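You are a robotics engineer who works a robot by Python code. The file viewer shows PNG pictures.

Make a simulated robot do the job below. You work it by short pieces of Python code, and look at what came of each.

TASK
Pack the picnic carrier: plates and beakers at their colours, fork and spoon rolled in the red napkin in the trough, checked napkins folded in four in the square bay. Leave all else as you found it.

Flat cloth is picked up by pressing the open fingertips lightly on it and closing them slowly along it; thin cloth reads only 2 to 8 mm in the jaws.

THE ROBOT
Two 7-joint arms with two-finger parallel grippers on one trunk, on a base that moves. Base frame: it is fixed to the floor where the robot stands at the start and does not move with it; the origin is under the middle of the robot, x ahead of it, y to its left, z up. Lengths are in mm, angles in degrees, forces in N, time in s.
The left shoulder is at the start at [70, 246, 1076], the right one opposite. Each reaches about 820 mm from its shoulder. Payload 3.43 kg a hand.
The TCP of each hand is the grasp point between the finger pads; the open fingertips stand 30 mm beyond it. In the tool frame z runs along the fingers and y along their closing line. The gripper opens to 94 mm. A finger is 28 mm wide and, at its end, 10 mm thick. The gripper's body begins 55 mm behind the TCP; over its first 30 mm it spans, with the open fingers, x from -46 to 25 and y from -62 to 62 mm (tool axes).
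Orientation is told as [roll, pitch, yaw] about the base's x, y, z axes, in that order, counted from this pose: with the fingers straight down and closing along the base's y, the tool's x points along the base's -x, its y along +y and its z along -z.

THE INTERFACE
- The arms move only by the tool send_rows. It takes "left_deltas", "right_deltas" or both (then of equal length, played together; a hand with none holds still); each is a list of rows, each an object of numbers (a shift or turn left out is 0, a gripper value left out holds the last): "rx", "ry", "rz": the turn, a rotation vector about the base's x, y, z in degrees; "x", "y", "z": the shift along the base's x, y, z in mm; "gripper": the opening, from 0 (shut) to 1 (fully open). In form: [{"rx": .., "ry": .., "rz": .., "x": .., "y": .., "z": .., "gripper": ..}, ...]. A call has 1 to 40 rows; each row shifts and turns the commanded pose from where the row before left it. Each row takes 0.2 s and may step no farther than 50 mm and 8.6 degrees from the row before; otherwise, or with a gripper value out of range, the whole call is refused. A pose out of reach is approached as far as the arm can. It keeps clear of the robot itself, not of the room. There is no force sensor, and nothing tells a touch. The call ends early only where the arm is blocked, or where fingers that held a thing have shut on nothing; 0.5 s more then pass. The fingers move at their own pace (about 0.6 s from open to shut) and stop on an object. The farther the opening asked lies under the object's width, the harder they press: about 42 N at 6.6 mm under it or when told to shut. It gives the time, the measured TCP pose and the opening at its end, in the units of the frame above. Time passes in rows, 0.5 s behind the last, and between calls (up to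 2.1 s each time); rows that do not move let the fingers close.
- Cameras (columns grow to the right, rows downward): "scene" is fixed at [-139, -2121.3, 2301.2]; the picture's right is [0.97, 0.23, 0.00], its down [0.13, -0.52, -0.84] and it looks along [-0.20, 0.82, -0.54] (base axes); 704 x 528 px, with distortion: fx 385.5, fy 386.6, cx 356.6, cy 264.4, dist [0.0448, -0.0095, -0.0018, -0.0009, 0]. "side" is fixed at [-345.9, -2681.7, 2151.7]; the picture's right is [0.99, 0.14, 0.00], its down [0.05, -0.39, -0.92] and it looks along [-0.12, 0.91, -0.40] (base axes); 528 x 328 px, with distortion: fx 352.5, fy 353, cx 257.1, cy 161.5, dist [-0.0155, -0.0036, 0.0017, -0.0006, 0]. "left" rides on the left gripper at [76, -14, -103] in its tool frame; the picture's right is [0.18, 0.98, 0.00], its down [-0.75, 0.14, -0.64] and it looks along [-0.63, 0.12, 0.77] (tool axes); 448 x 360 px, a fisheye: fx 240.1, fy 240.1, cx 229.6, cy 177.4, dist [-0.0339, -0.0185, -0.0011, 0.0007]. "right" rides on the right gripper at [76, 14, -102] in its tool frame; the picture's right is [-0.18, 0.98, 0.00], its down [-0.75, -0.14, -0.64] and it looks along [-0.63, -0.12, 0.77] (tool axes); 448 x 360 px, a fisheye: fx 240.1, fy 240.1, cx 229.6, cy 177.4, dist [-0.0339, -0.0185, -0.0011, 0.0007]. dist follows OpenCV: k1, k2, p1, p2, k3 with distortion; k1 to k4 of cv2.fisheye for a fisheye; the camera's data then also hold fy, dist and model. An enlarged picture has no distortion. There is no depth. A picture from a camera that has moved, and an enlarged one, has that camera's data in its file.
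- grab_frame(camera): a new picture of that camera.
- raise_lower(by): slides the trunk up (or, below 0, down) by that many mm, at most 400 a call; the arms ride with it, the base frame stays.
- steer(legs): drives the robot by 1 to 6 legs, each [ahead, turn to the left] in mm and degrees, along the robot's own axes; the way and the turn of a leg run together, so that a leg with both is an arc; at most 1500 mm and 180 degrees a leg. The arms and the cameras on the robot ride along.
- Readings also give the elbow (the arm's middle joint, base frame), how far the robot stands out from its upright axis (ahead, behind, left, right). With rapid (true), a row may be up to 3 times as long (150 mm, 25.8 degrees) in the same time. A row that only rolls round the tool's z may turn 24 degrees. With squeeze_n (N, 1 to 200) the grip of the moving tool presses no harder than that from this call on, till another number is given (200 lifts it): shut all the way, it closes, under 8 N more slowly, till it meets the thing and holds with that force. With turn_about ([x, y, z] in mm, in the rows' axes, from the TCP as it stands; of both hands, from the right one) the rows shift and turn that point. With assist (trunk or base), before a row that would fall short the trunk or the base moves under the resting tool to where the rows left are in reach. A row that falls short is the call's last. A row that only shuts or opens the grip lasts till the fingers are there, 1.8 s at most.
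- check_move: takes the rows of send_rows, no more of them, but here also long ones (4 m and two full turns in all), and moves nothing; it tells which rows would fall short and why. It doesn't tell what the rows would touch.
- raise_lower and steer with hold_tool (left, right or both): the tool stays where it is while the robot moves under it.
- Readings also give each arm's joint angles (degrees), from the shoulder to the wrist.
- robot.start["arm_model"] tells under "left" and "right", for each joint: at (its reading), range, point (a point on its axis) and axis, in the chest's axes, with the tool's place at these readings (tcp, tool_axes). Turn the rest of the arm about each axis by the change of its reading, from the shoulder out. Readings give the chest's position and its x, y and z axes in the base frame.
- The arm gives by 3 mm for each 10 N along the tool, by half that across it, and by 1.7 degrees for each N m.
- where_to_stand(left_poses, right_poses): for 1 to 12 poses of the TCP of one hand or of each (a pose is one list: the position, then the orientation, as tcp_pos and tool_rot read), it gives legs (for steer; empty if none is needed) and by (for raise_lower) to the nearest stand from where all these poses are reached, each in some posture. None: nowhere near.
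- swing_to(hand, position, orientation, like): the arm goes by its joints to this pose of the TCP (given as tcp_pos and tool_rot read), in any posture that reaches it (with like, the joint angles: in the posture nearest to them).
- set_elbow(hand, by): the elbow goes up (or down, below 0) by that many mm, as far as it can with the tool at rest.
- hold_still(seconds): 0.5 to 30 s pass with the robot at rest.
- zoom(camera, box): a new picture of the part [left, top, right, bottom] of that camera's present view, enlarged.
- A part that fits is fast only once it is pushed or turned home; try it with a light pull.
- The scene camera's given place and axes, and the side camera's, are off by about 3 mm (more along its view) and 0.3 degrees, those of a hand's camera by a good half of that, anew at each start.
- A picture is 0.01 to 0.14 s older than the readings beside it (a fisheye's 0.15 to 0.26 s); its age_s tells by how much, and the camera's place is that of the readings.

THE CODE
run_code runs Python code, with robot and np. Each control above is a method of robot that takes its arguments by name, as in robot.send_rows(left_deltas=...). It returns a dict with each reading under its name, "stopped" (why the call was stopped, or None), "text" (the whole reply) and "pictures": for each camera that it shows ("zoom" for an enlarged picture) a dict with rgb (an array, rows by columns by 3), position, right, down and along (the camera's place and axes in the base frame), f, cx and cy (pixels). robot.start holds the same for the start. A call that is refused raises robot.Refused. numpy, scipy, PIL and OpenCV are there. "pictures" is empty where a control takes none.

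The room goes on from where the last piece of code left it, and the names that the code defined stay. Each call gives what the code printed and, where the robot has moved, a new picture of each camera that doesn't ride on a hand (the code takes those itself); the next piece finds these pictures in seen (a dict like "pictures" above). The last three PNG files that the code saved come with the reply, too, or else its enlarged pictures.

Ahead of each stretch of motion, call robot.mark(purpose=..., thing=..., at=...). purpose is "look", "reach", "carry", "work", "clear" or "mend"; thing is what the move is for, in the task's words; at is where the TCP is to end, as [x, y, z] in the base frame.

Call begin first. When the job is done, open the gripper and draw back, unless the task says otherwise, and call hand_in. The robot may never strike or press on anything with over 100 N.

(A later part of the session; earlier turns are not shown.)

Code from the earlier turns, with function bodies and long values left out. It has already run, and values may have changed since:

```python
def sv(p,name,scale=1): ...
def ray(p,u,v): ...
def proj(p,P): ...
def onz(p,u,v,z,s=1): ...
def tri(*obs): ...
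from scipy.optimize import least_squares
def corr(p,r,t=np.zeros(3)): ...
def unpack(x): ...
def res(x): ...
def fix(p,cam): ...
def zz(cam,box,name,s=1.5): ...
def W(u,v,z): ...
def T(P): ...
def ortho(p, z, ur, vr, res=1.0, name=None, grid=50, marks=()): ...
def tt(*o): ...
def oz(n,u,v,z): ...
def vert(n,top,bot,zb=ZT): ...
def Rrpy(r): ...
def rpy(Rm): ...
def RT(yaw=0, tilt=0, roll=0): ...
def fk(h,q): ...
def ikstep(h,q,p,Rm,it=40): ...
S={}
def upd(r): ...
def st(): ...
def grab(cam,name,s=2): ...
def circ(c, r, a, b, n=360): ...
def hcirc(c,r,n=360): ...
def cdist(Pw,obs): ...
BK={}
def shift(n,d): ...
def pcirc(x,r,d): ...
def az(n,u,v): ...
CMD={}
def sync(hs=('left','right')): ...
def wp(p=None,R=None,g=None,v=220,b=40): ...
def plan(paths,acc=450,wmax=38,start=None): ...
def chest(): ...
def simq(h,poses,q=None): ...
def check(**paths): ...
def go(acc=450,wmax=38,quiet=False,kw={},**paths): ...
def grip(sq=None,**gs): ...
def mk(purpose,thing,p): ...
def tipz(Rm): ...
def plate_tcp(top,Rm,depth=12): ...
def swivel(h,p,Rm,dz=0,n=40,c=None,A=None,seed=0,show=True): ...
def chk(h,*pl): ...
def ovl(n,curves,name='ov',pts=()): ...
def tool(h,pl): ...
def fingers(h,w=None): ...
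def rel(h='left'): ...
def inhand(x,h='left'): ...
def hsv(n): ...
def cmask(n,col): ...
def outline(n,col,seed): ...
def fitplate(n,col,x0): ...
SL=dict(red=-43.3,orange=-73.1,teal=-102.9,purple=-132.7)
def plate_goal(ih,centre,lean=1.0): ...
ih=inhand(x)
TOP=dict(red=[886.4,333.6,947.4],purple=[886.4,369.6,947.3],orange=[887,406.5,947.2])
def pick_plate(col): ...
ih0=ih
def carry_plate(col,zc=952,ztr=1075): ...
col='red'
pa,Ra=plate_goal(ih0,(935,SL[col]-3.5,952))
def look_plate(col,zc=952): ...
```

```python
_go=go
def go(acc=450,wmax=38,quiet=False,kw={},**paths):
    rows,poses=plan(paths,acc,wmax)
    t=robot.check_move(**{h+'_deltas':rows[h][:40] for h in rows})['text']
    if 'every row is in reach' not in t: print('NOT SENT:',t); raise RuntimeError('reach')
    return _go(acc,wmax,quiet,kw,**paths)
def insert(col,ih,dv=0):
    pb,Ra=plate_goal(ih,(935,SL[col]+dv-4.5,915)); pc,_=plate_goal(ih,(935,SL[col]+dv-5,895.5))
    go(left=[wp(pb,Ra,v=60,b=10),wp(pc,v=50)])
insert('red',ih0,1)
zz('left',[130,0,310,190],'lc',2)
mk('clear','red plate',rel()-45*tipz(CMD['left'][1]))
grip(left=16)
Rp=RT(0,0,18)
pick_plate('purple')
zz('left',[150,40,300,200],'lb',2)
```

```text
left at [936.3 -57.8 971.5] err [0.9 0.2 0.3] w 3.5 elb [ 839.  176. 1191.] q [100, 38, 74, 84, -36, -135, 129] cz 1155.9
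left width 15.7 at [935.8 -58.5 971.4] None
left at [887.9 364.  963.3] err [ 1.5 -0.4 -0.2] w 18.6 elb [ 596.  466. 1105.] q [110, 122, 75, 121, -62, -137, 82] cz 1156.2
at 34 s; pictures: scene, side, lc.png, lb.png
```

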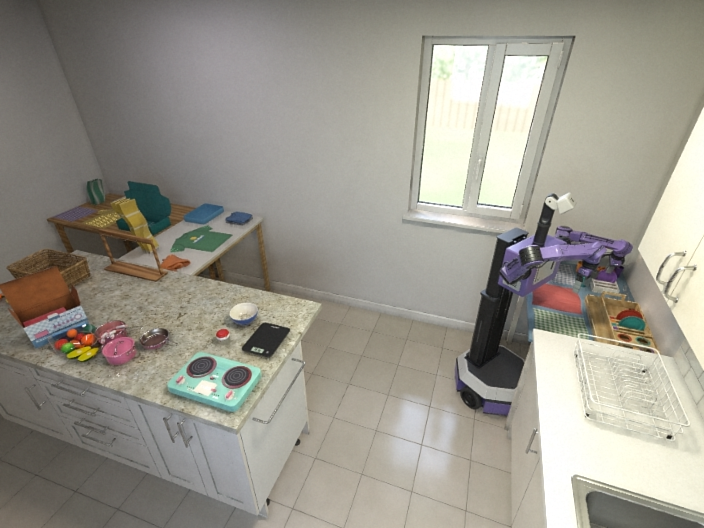

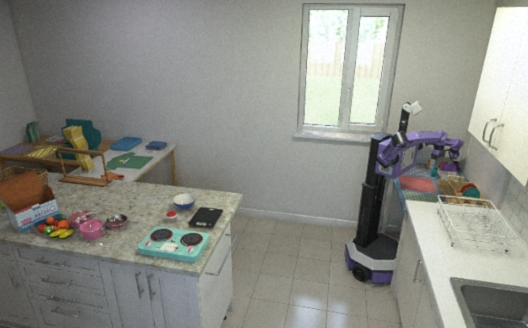

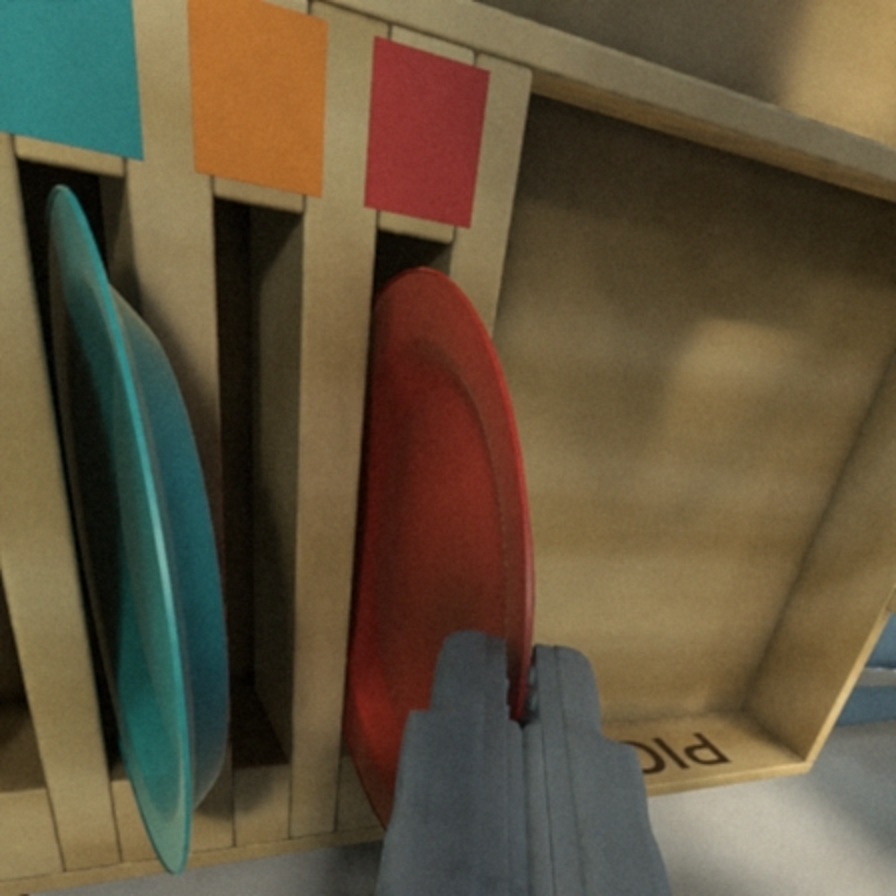

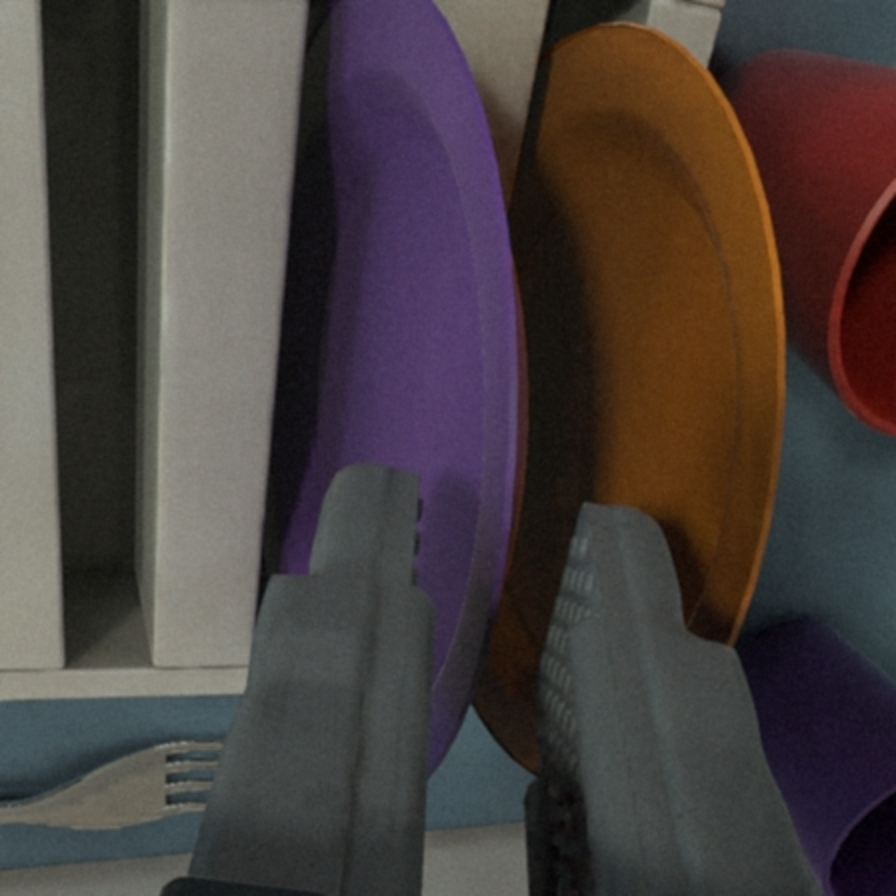

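```python
def carry_plate(col,zc=952):
    p0=rel(); pa,Ra=plate_goal(ih0,(935,SL[col]-3.2,zc)); pc,_=plate_goal(ih0,(935,SL[col]-5,896))
    path=[wp(p0+[0,3,48],v=110,b=15),wp([p0[0]+15,p0[1]-25,1062],RT(0,4,7),v=200,b=30),wp((928,170,1066),RT(0,4,5),b=40),wp((935,20,1103),RT(0,0,14),b=30),wp((935,pa[1],1105),Ra,b=12),wp(pa,v=130)]
    check(left=path)
    grip(sq=15,left=0)
    mk('carry',col+' plate',pc)
    go(left=path)
    return look_plate(col,zc)
x=carry_plate('purple')
```

```text
left rows 20 qmin [  98.   17.   74.   58.  -60. -158.   83.] qmax [ 111.  122.   97.  122.   -7. -138.  142.] err 0.2 elbow v 82.0 469.0 z 1107.0
every row is in reach
left width 3.5 at [887.9 364.3 963.6] None
left at [ 936.6 -147.1 1027.8] err [ 1.1 -0.5  0.1] w 3.5 elb [ 809.   78. 1235.] q [108, 16, 64, 61, -22, -135, 123] cz 1156.8
[ 937.7  -132.16  940.2    -1.49   -0.93] inl 0.66 top [ 937.73 -130.6  1000.18] bottom [ 937.68 -133.71  880.22]
(array([ -1.37, -24.68,  85.37]), array([-0.03,  0.89,  0.46]))
at 40 s; pictures: scene, side, lb.png
```

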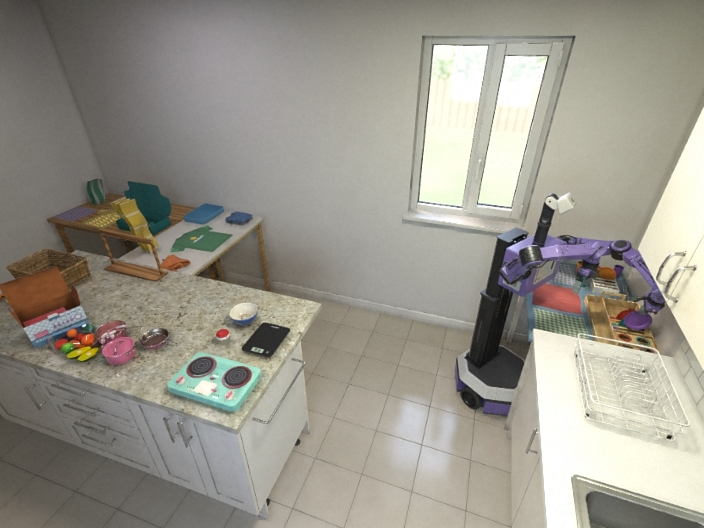

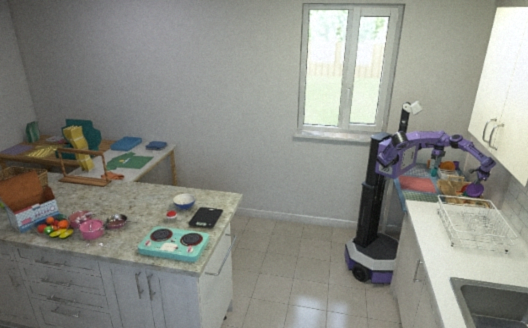

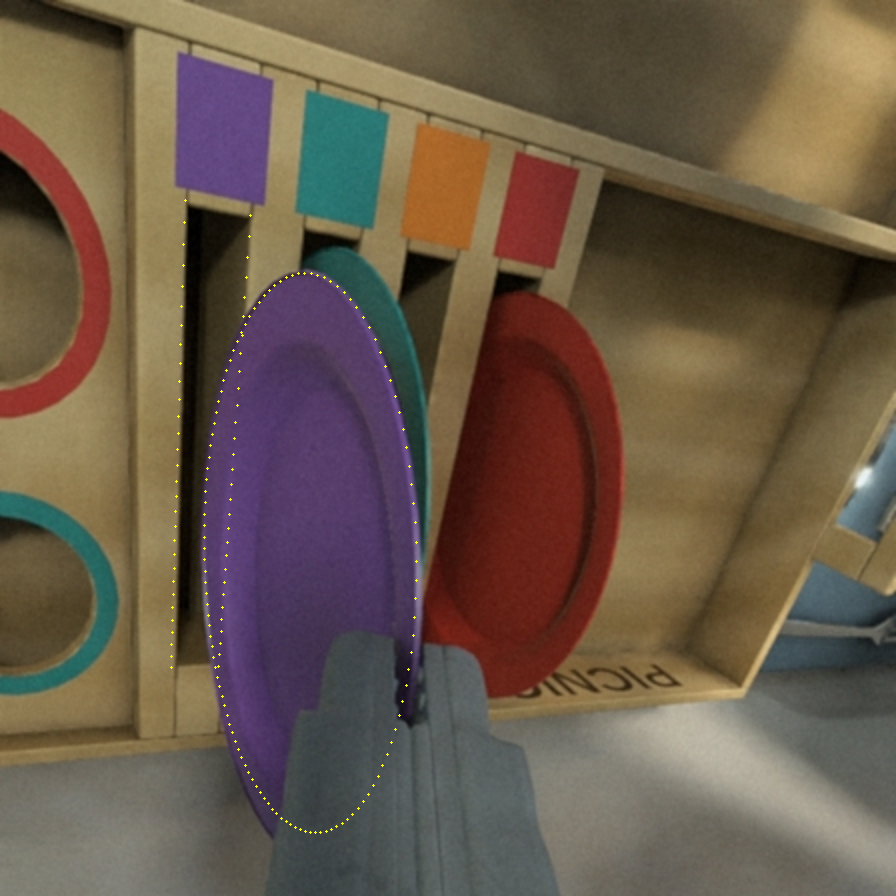

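```python
insert('purple',ih0,0.7)
zz('left',[130,0,310,190],'lc',2)
mk('clear','purple plate',rel()-45*tipz(CMD['left'][1]))
grip(left=15)
def pick_plate(col):
    tp=plate_tcp(TOP[col],Rp,13); p0=rel(); z0=tipz(CMD['left'][1])
    mk('reach',col+' plate',tp)
    go(left=[wp(p0-50*z0,v=120,b=20),wp(tp-55*tipz(Rp),Rp,20,b=25),wp(tp-20*tipz(Rp),v=120,b=8),wp(tp,v=60)])
pick_plate('orange')
zz('left',[150,40,300,200],'lb',2)
```

```text
left at [ 936.6 -147.2  971.3] err [1.1 0.5 0.1] w 3.5 elb [ 815.   77. 1205.] q [102, 17, 65, 62, -30, -128, 120] cz 1156.2
left width 14.7 at [ 935.9 -148.9  971. ] None
left at [888.7 401.1 963.8] err [ 1.7 -0.2  0.4] w 20.5 elb [ 584.  460. 1071.] q [121, 127, 71, 118, -62, -145, 79] cz 1155.9
at 47 s; pictures: scene, side, lc.png, lb.png
```

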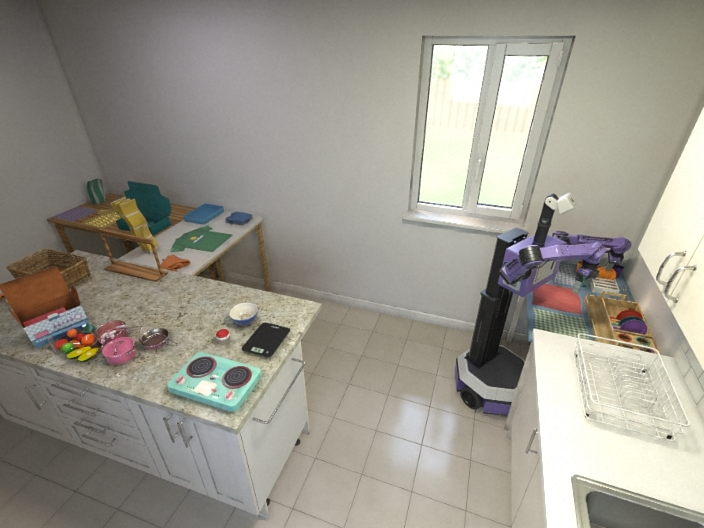

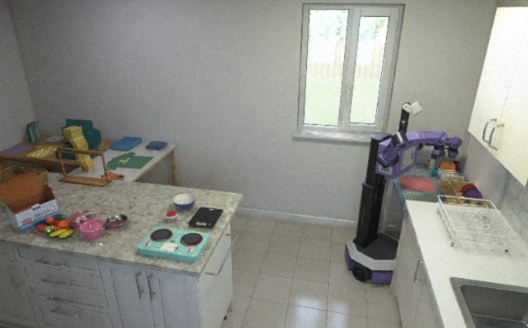

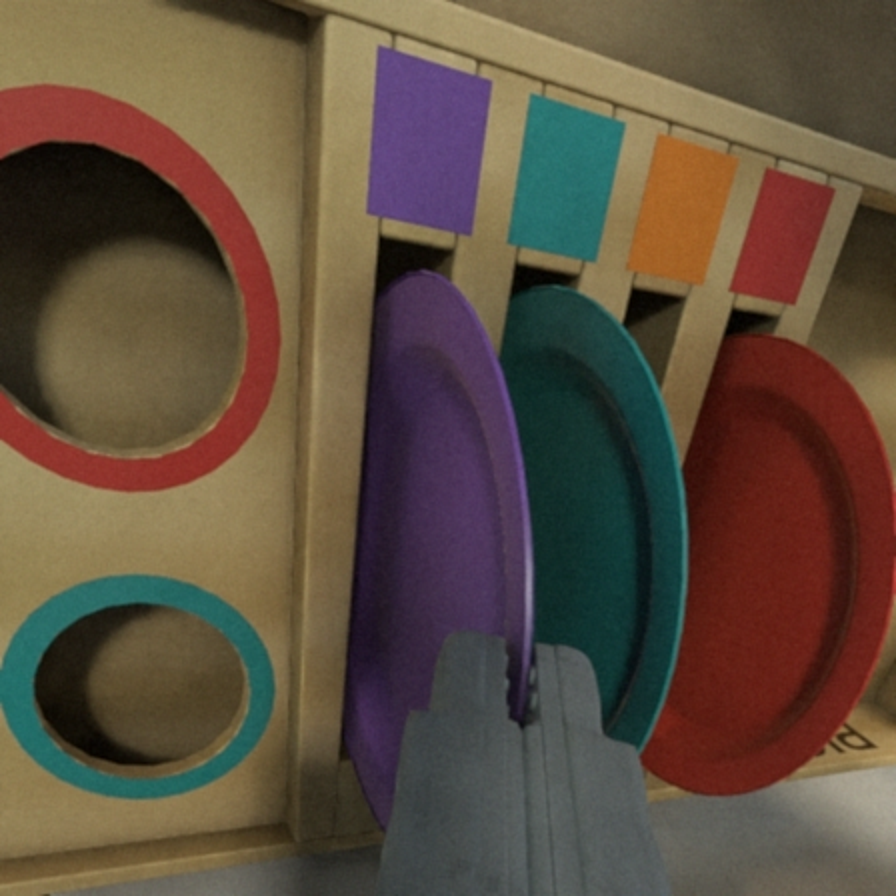

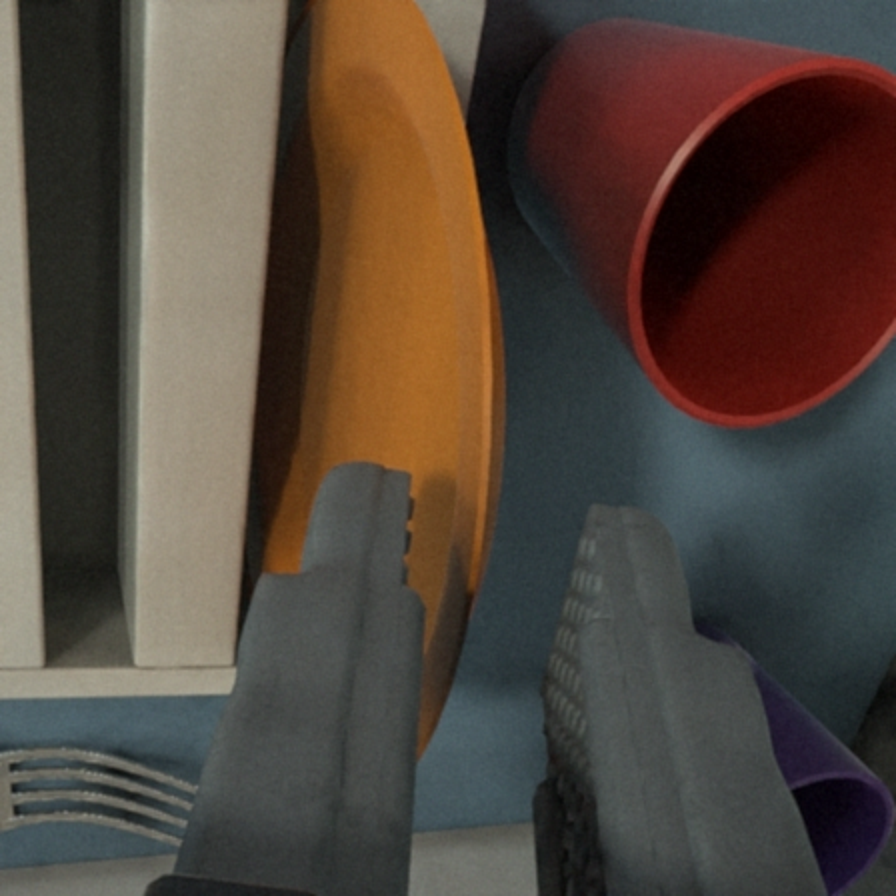

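```python
go(left=[wp(rel()+[-1,-2.5,-.5],g=12,v=30)],kw=dict(squeeze_n=15))
x=carry_plate('orange',zc=975)
```

```text
left at [887.3 398.5 963.6] err [ 1.3 -0.2  0.7] w 11.5 elb [ 583.  462. 1076.] q [119, 126, 72, 118, -62, -144, 78] cz 1156.3
left rows 19 qmin [ 105.   30.   73.   75.  -61. -156.   79.] qmax [ 118.  126.   93.  119.   -9. -139.  141.] err 0.1 elbow v 148.0 468.0 z 1079.0
every row is in reach
left width 3.8 at [887.6 398.6 963.4] None
left at [ 936.7  -87.1 1051.1] err [ 1.3 -0.1  0.4] w 3.5 elb [ 819.  143. 1260.] q [116, 28, 62, 76, -21, -134, 124] cz 1156.1
[936.64 -75.97 971.59  -0.57  -1.04] inl 0.67 top [ 936.65  -75.37 1031.59] bottom [936.63 -76.56 911.59]
(array([ -0.07, -24.06,  76.59]), array([-0.03,  0.9 ,  0.44]))
at 53 s; pictures: scene, side, lb.png
```

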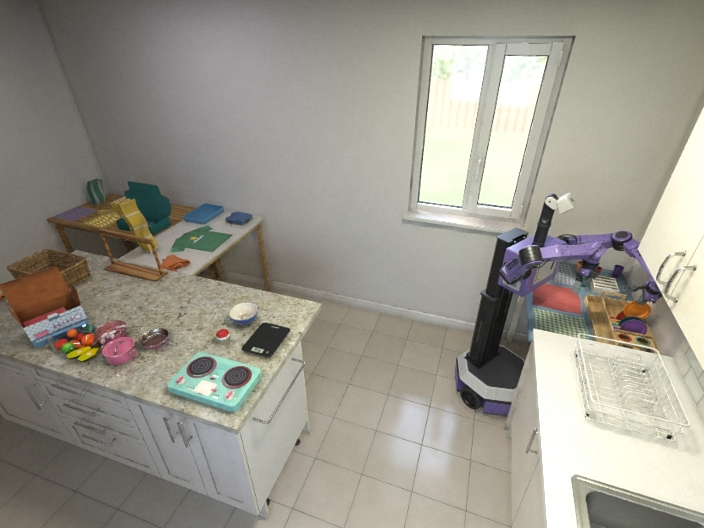

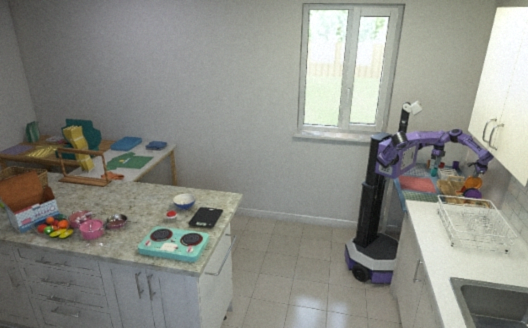

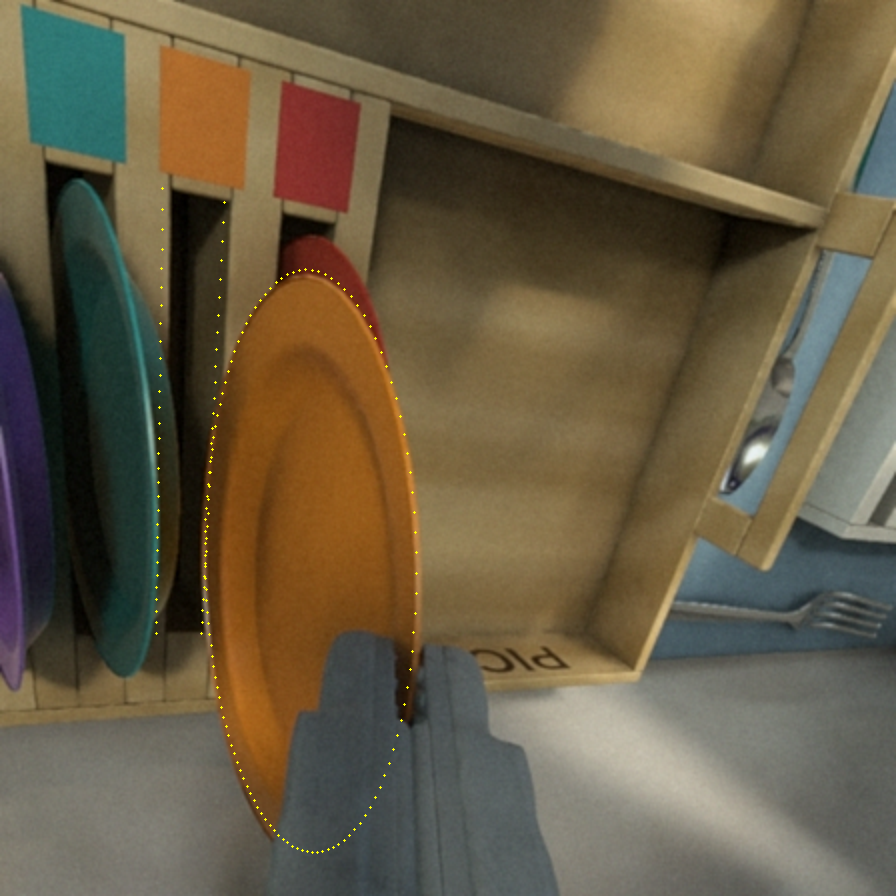

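```python
pb,Ra=plate_goal(ih0,(933.5,SL['orange']+1.3-4,925)); pc,_=plate_goal(ih0,(933.5,SL['orange']+1.3-5,895.5))
go(left=[wp(pb,Ra,v=100,b=10),wp(pc,v=50)])
zz('left',[130,0,310,190],'lc',2)
mk('clear','orange plate',rel()-45*tipz(CMD['left'][1]))
grip(left=13)
zz('scene',[610,290,665,335],'sx')
for k in BK: print(k,BK[k])
```

```text
left at [935.7 -87.1 971.5] err [1.8 0.4 0.3] w 3.5 elb [ 831.  141. 1215.] q [106, 30, 64, 78, -33, -126, 122] cz 1155.4
left width 13.4 at [936.1 -88.3 971.3] None
teal [767.55 335.06 897.21  26.76]
red [853.87 470.5  896.74  27.02]
orange [769.78 500.64 897.    26.73]
purple [987.51 528.4  897.3   26.44]
at 55 s; pictures: scene, side, lc.png, sx.png
```

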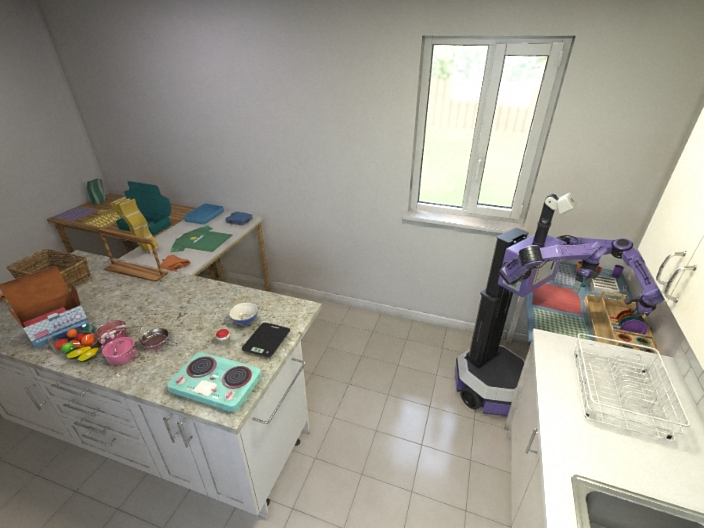

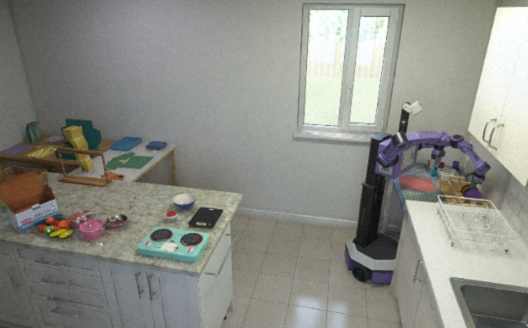

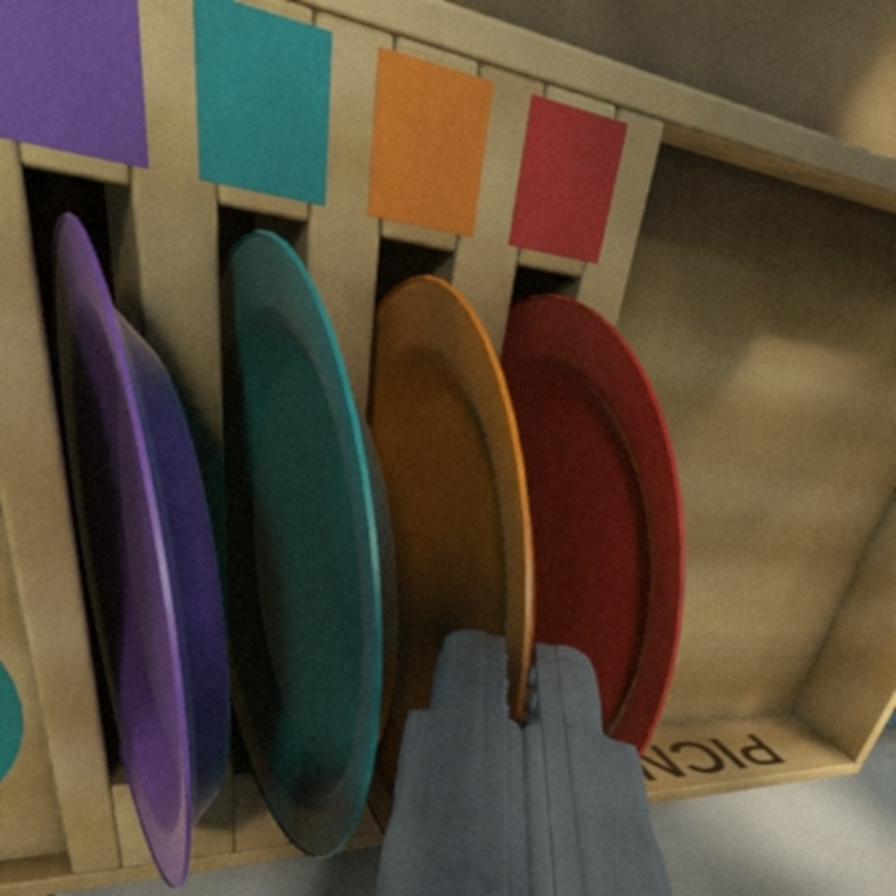

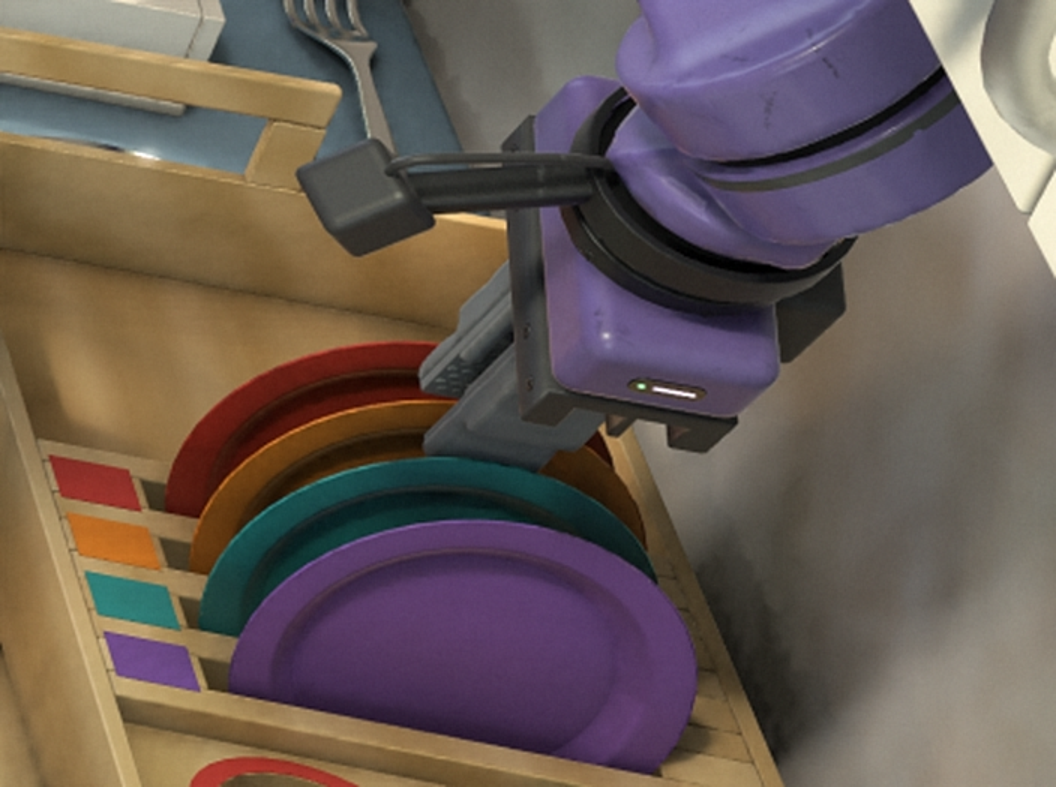

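```python
def bk_tcp(c,Rm,ztop=897,depth=6): return np.array([c[0],c[1],ztop])-depth*tipz(Rm)
Rb=RT(10,12); tp=bk_tcp(BK['purple'],Rb); p0=rel(); z0=tipz(CMD['left'][1])
mk('reach','purple beaker',tp)
go(left=[wp(p0-50*z0,v=120,b=20),wp((950,150,1020),RT(0,8,5),50,b=60),wp(tp-85*tipz(Rb),Rb,74,b=30),wp(tp-60*tipz(Rb),v=130)])
zz('left',[150,30,320,200],'lb',2)
def show_bk(c,ztop=897): ovl('lb',[hcirc([c[0],c[1],ztop],26.9,90),hcirc([c[0],c[1],ztop-74],21,60),fingers('left')],'lb')
show_bk(BK['purple'])
```

```text
left at [976.2 525.4 962.4] err [ 2.2 -0.6  0.8] w 73.9 elb [ 618.  453. 1069.] q [130, 121, 75, 82, -76, -115, 42] cz 1155.9
at 60 s; pictures: scene, side, lb.png
```

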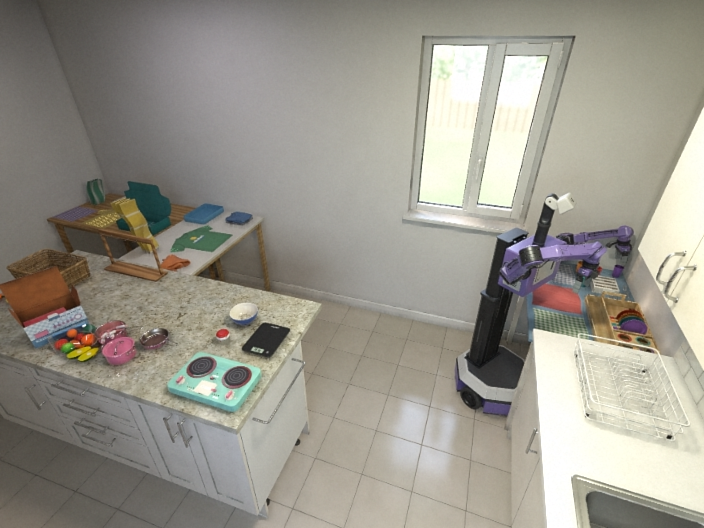

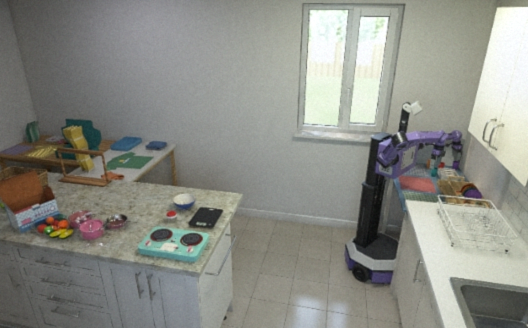

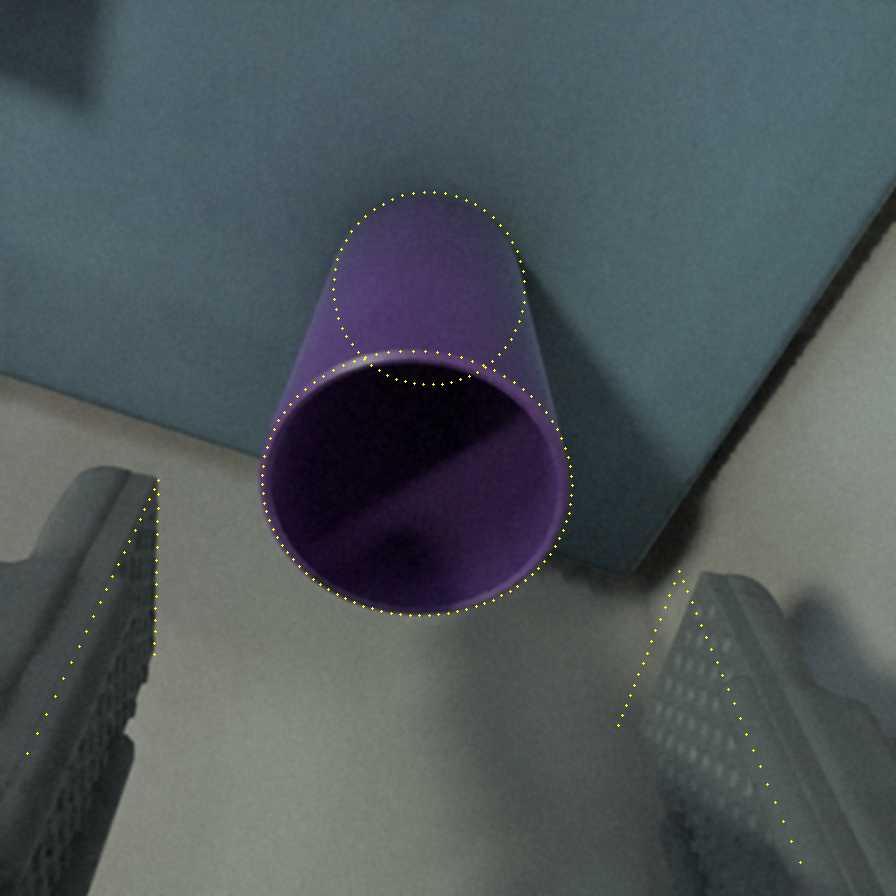

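```python
sync(['left'])
HO=dict(red=[896.7,-186.8],orange=[897,-256.5],purple=[978.3,-256.4],teal=[977.5,-186.6])
tp=bk_tcp(BK['purple'][:2]+[0,1],Rb)
Rh=RT(-10,12); ph=bk_tcp(HO['purple'],Rh,907.5)
go(left=[wp(tp,v=100)])
grip(sq=15,left=0)
path=[wp(tp+[-8,-5,70],v=130,b=30),wp((950,330,1020),RT(0,12),b=60),wp((945,20,1055),RT(-10,12),b=50),wp((960,-170,1055),b=30),wp(ph+[0,0,110],b=25),wp(ph+[0,0,52],v=120)]
mk('carry','purple beaker',ph)
go(left=path)
zz('left',[150,30,320,230],'lb',2)
def show_hole(col,ph,ztop=None):
    c=np.array(S['left_tcp_pos'])+6*Rrpy(S['left_tool_rot'])[:,2]; c=T(c)
    ovl('lb',[hcirc(c,26.9,90),hcirc(c-[0,0,74],21,60)]+[hcirc([*HO[k],865.7],r,70) for k in HO for r in(25,32)],'lb'); print('nominal top',c)
show_hole('purple',ph)
zz('scene',[610,295,670,350],'sx')
```

```text
left at [986.5 529.8 902.8] err [ 0.2  0.6 -0.1] w 73.9 elb [ 623.  447. 1054.] q [135, 122, 65, 77, -83, -104, 34] cz 1155.4
left width 52.8 at [986.3 529.4 903. ] None
left at [ 976.8 -256.7  965.2] err [-0.2 -0.5 -0.2] w 52.8 elb [ 812.   61. 1186.] q [98, 14, 74, 55, -59, -92, 92] cz 1156.1
nominal top [ 978.06 -256.97  959.33]
at 70 s; pictures: scene, side, lb.png, sx.png
```

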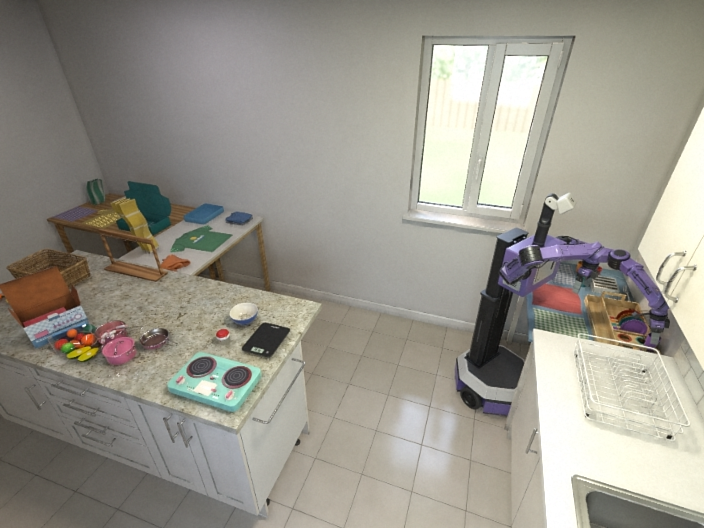

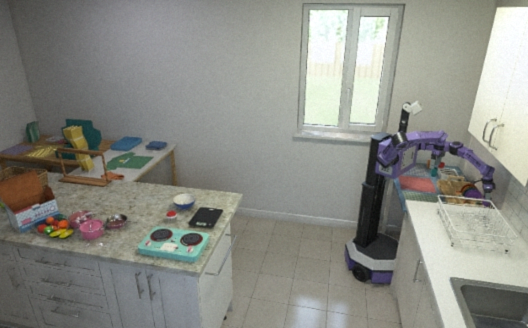

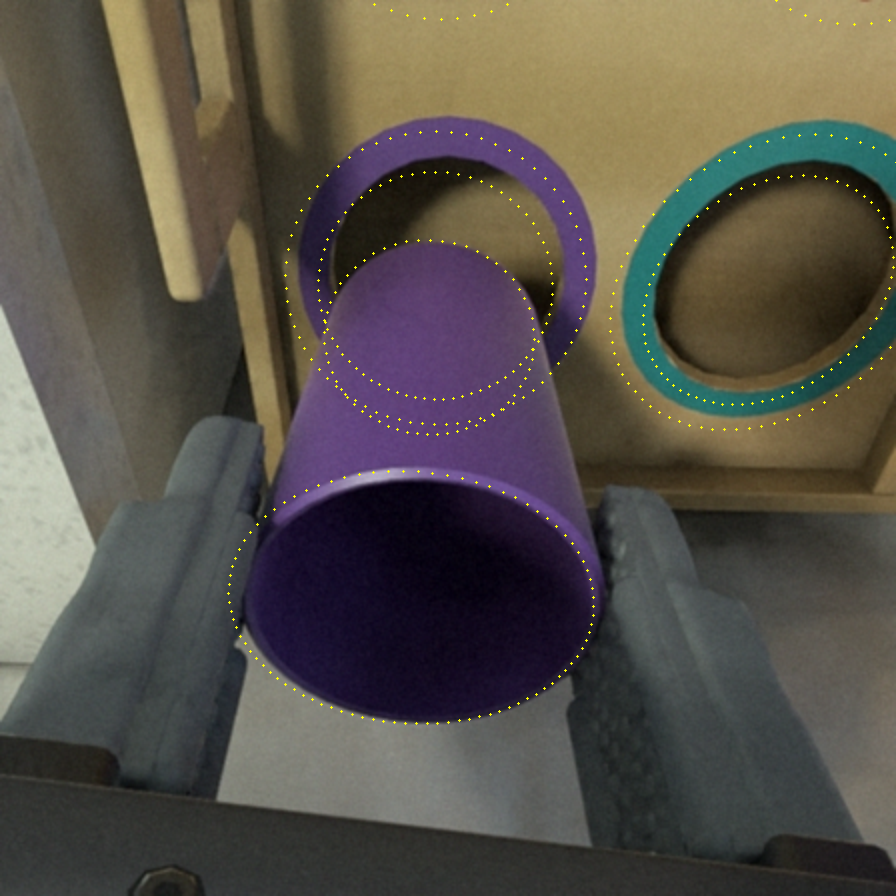

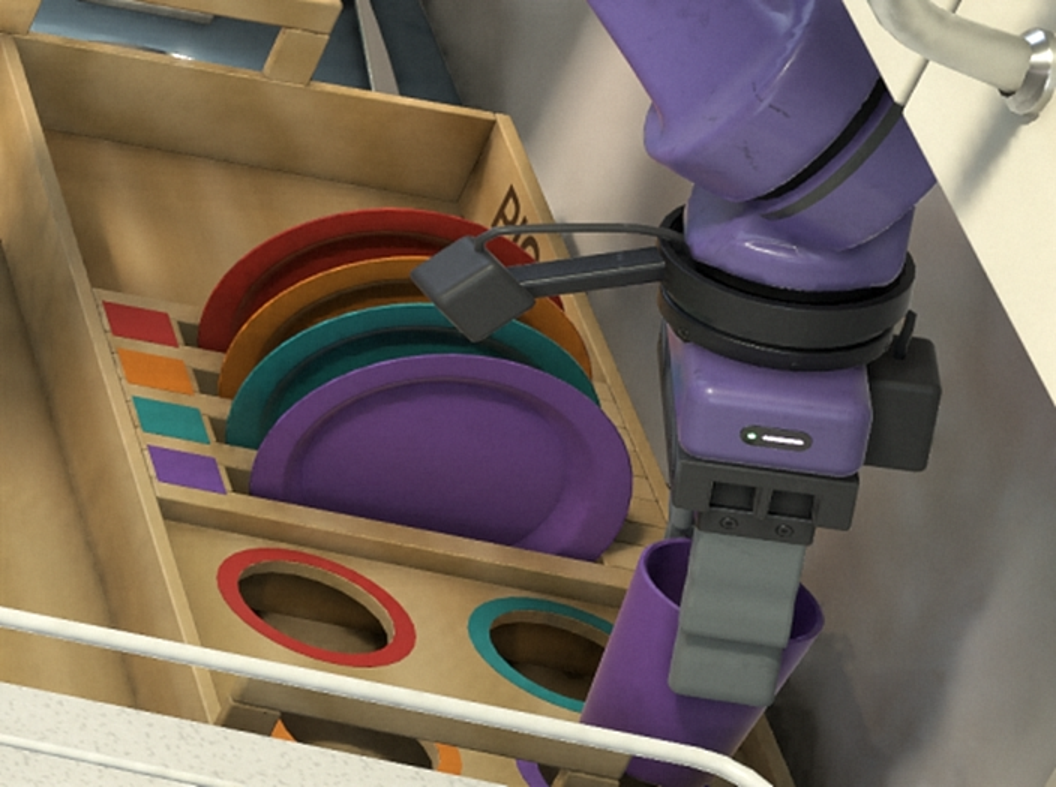

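```python
def fitring(pp,c0,z=865.7,r=32):
    s=least_squares(lambda y:np.r_[cdist(hcirc([y[0],y[1],z],y[2]),{'lb':pp}),(y[2]-r)/.5],[*c0,r]); print(s.x,np.abs(s.fun).max().round(2)); return s.x[:2]
hp=fitring([(448,116),(299,260),(597,258),(345,155),(555,160),(560,355)],HO['purple'])
ht=fitring([(820,121),(622,305),(730,416),(680,185),(850,375)],HO['teal'])
print(oz('lb',172,297,916),oz('lb',200,298,916))
ph=bk_tcp(hp+[0,-.6],Rh,908)
mk('carry','purple beaker',ph)
go(left=[wp(ph+[0,0,38],v=60,b=5),wp(ph,v=60)])
zz('left',[150,30,320,230],'lc',2)
```

```text
[ 975.16 -254.07   31.54] 0.91
[ 974.5  -185.32   31.46] 1.08
[ 952.6 -296.6  916. ] [ 952.7 -292.2  916. ]
left at [ 974.2 -254.7  913.8] err [ 0.3 -0.2 -0.1] w 52.8 elb [ 813.   60. 1163.] q [93, 14, 72, 55, -64, -86, 91] cz 1155.3
at 71 s; pictures: scene, side, lc.png
```

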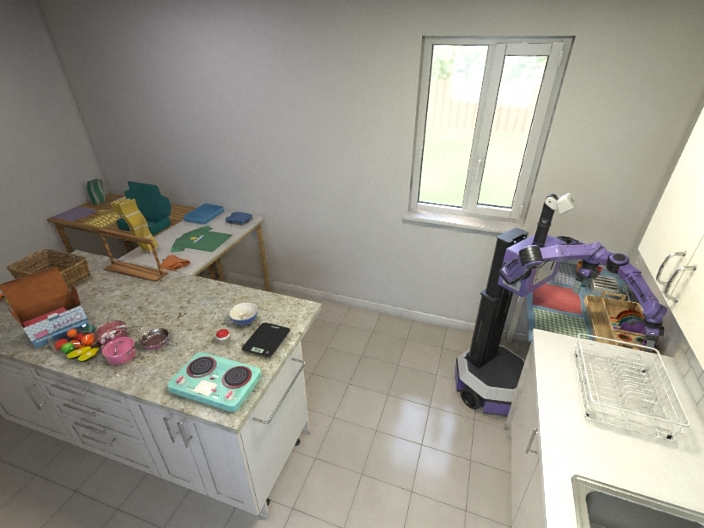

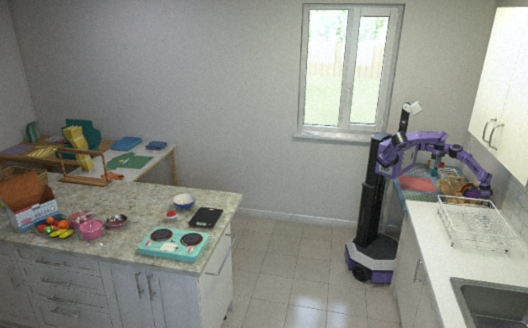

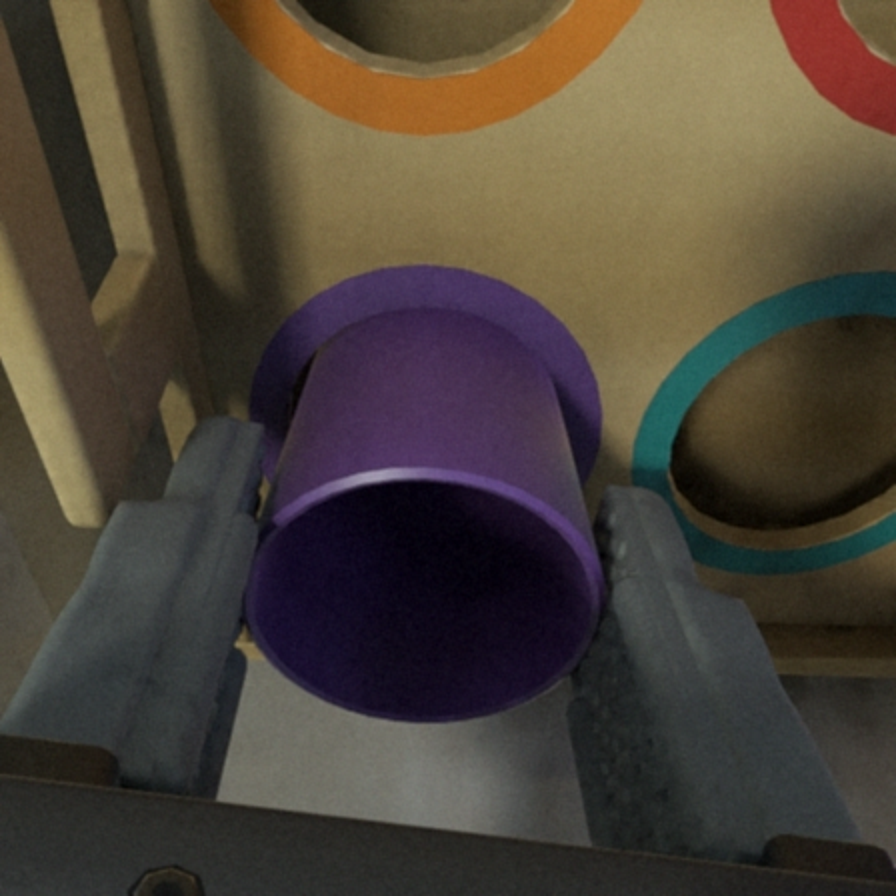

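```python
mk('clear','purple beaker',rel()+[0,0,100])
grip(left=60)
p0=rel()
for nm,yh in(('teal',-48),('orange',-80)):
  for yaw,tilt in((0,0),(60,10),(90,10),(90,15)):
    Rb=RT(yaw,tilt); tp=bk_tcp(BK[nm],Rb); Rh=RT(yh,tilt); ph=bk_tcp(HO[nm],Rh,908)
    t=chk('left',(p0+[0,0,100],CMD['left'][1]),((880,150,1010),RT(yaw/2,tilt)),(tp+[0,0,70],Rb),(tp,Rb),(tp+[10,0,100],Rb),((880,200,1020),RT(yaw/2,tilt)),((900,0,1050),RT(yh/2,tilt)),(ph+[0,0,130],Rh),(ph,Rh))
    print(nm,yaw,tilt,t[:160])
```

```text
left width 59.5 at [ 974.6 -253.5  913.7] None
teal 0 0 every row is in reach
teal 60 10 left hand would fall short: row 3, 4, 5 (row 3: joint 4 at its end (1 is at the shoulder); short by 106.0 mm and 14.0 degrees; another posture of the arm reache
teal 90 10 left hand would fall short: row 3, 4 (row 3: joint 4, 7 at its end (1 is at the shoulder); short by 61.0 mm and 13.0 degrees; another posture of the arm reaches
teal 90 15 left hand would fall short: row 3, 4, 5 (row 3: joint 4, 7 at its end (1 is at the shoulder); short by 98.0 mm and 20.0 degrees; another posture of the arm reac
orange 0 0 every row is in reach
orange 60 10 every row is in reach
orange 90 10 every row is in reach
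orange 90 15 every row is in reach
at 72 s; pictures: scene, side
```

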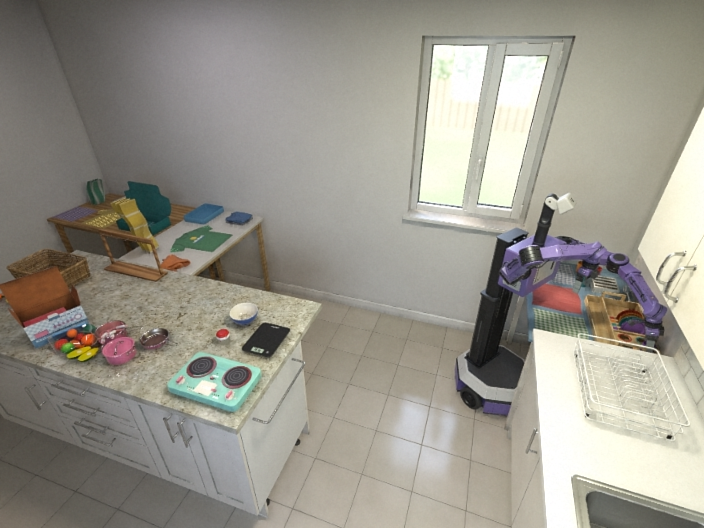

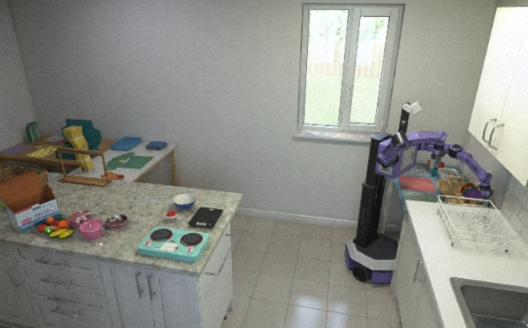

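```python
Rb=RT(0,0); tp=bk_tcp(BK['teal'][:2]+[0,1],Rb)
mk('reach','teal beaker',tp)
go(left=[wp(p0+[1,0,50],v=110,b=10),wp(p0+[-10,10,110],b=30),wp((890,130,1020),RT(0,0),74,b=70),wp(tp+[0,0,90],Rb,b=30),wp(tp+[0,0,55],v=130)])
zz('left',[150,30,320,200],'lb',2); show_bk(BK['teal']); print(S['stands out'])
zz('scene',[610,295,670,350],'sx')
```

```text
NOT SENT: left hand would fall short: row 20, 21 (row 20: joint 2 at its end (1 is at the shoulder); short by 4.0 mm and 0.0 degrees; another posture of the arm reaches the last pose; with assist the robot looks for a place from which the rows are in reach)
Traceback (most recent call last):
  File "code49", line 4, in <module>
    go(left=[wp(p0+[1,0,50],v=110,b=10),wp(p0+[-10,10,110],b=30),wp((890,130,1020),RT(0,0),74,b=70),wp(tp+[0,0,90],Rb,b=30),wp(tp+[0,0,55],v=130)])
    ~~^^^^^^^^^^^^^^^^^^^^^^^^^^^^^^^^^^^^^^^^^^^^^^^^^^^^^^^^^^^^^^^^^^^^^^^^^^^^^^^^^^^^^^^^^^^^^^^^^^^^^^^^^^^^^^^^^^^^^^^^^^^^^^^^^^^^^^^^^^^^^
  File "code40", line 6, in go
    if 'every row is in reach' not in t: print('NOT SENT:',t); raise RuntimeError('reach')
                                                               ^^^^^^^^^^^^^^^^^^^^^^^^^^^
RuntimeError: reach
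at 72 s; pictures: scene, side
```

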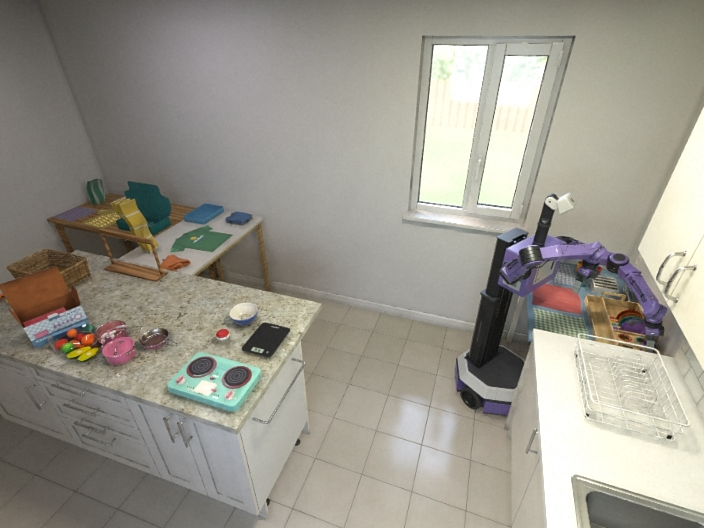

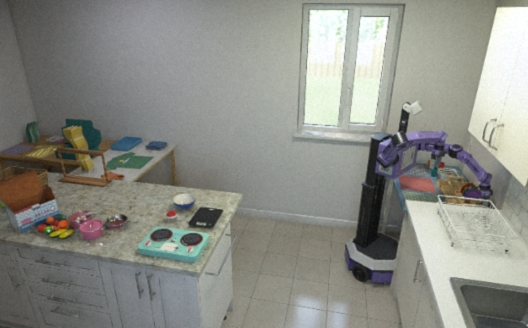

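```python
for yaw,tilt in((-135,10),(-110,10),(-150,10)):
    Rb=RT(yaw,tilt); tp=bk_tcp(BK['teal'][:2]+[0,0],Rb); Rh=RT(-48,tilt); ph=bk_tcp(HO['teal'],Rh,908)
    pin=[wp(p0+[1,0,50],v=110,b=10),wp(p0+[-10,10,110],b=30),wp((900,100,1020),RT(yaw*.6,tilt),74,b=70),wp(tp+[0,0,90],Rb,b=30),wp(tp+[0,0,55],v=130)]
    print(yaw,tilt); check(left=pin+[wp(tp),wp(tp+[0,0,70]),wp((880,170,1030),RT(yaw*.7,tilt)),wp((935,20,1055),RT(-60,tilt)),wp(ph+[-5,0,130],Rh),wp(ph)])
```

```text
-135 10
left rows 45 qmin [  84.   14.   73.   55.  -71. -143.  -69.] qmax [114. 147.  96. 135. -29. -88.  95.] err 0.2 elbow v 60.0 473.0 z 1058.0
every row is in reach
-110 10
left rows 41 qmin [  46.   14.   73.   55.  -96. -148.  -64.] qmax [112. 147. 145. 137. -33. -86.  96.] err 6.4 elbow v 60.0 469.0 z 1007.0
every row is in reach
-150 10
left rows 48 qmin [  89.   14.   72.   55.  -68. -145.  -77.] qmax [116. 147.  88. 135. -28. -87.  95.] err 0.2 elbow v 60.0 471.0 z 1049.0
every row is in reach
at 72 s; pictures: scene, side
```

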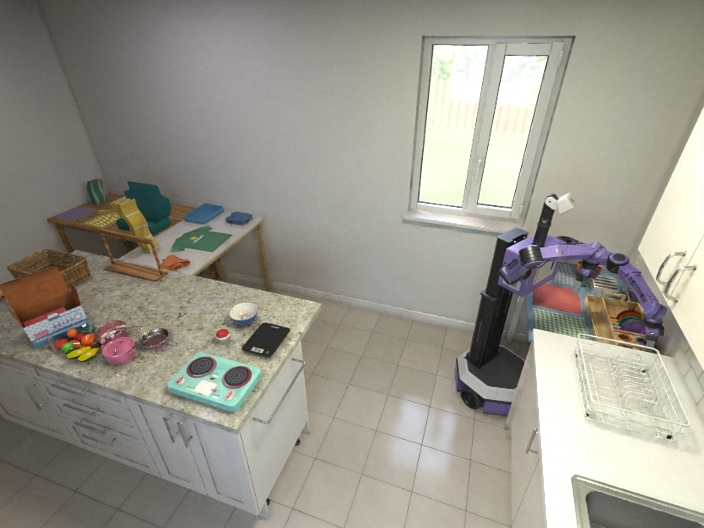

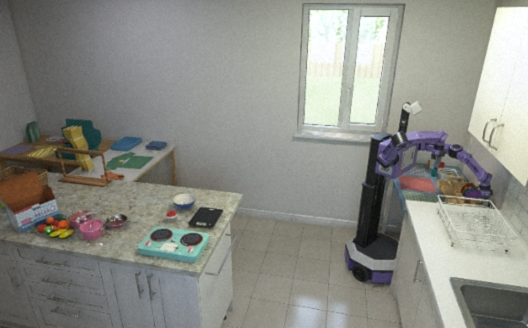

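```python
yaw,tilt=-145,11
Rb=RT(yaw,tilt); tp=bk_tcp(BK['teal'][:2],Rb)
mk('reach','teal beaker',tp)
go(left=[wp(p0+[1,0,50],v=110,b=10),wp(p0+[-10,10,110],b=30),wp((900,100,1020),RT(yaw*.6,tilt),74,b=70),wp(tp+[0,0,85],Rb,b=30),wp(tp+[0,0,55],v=130)])
zz('left',[150,30,320,200],'lb',2); show_bk(BK['teal']); print(S['stands out'])
zz('scene',[610,295,670,350],'sx')
```

```text
left at [768.3 335.8 957.4] err [-0.2  0.1 -0.5] w 72.6 elb [ 485.  460. 1091.] q [106, 144, 82, 134, -39, -135, -69] cz 1155.9
[410.0, 270.0, 620.0, 450.0]
at 77 s; pictures: scene, side, lb.png, sx.png
```

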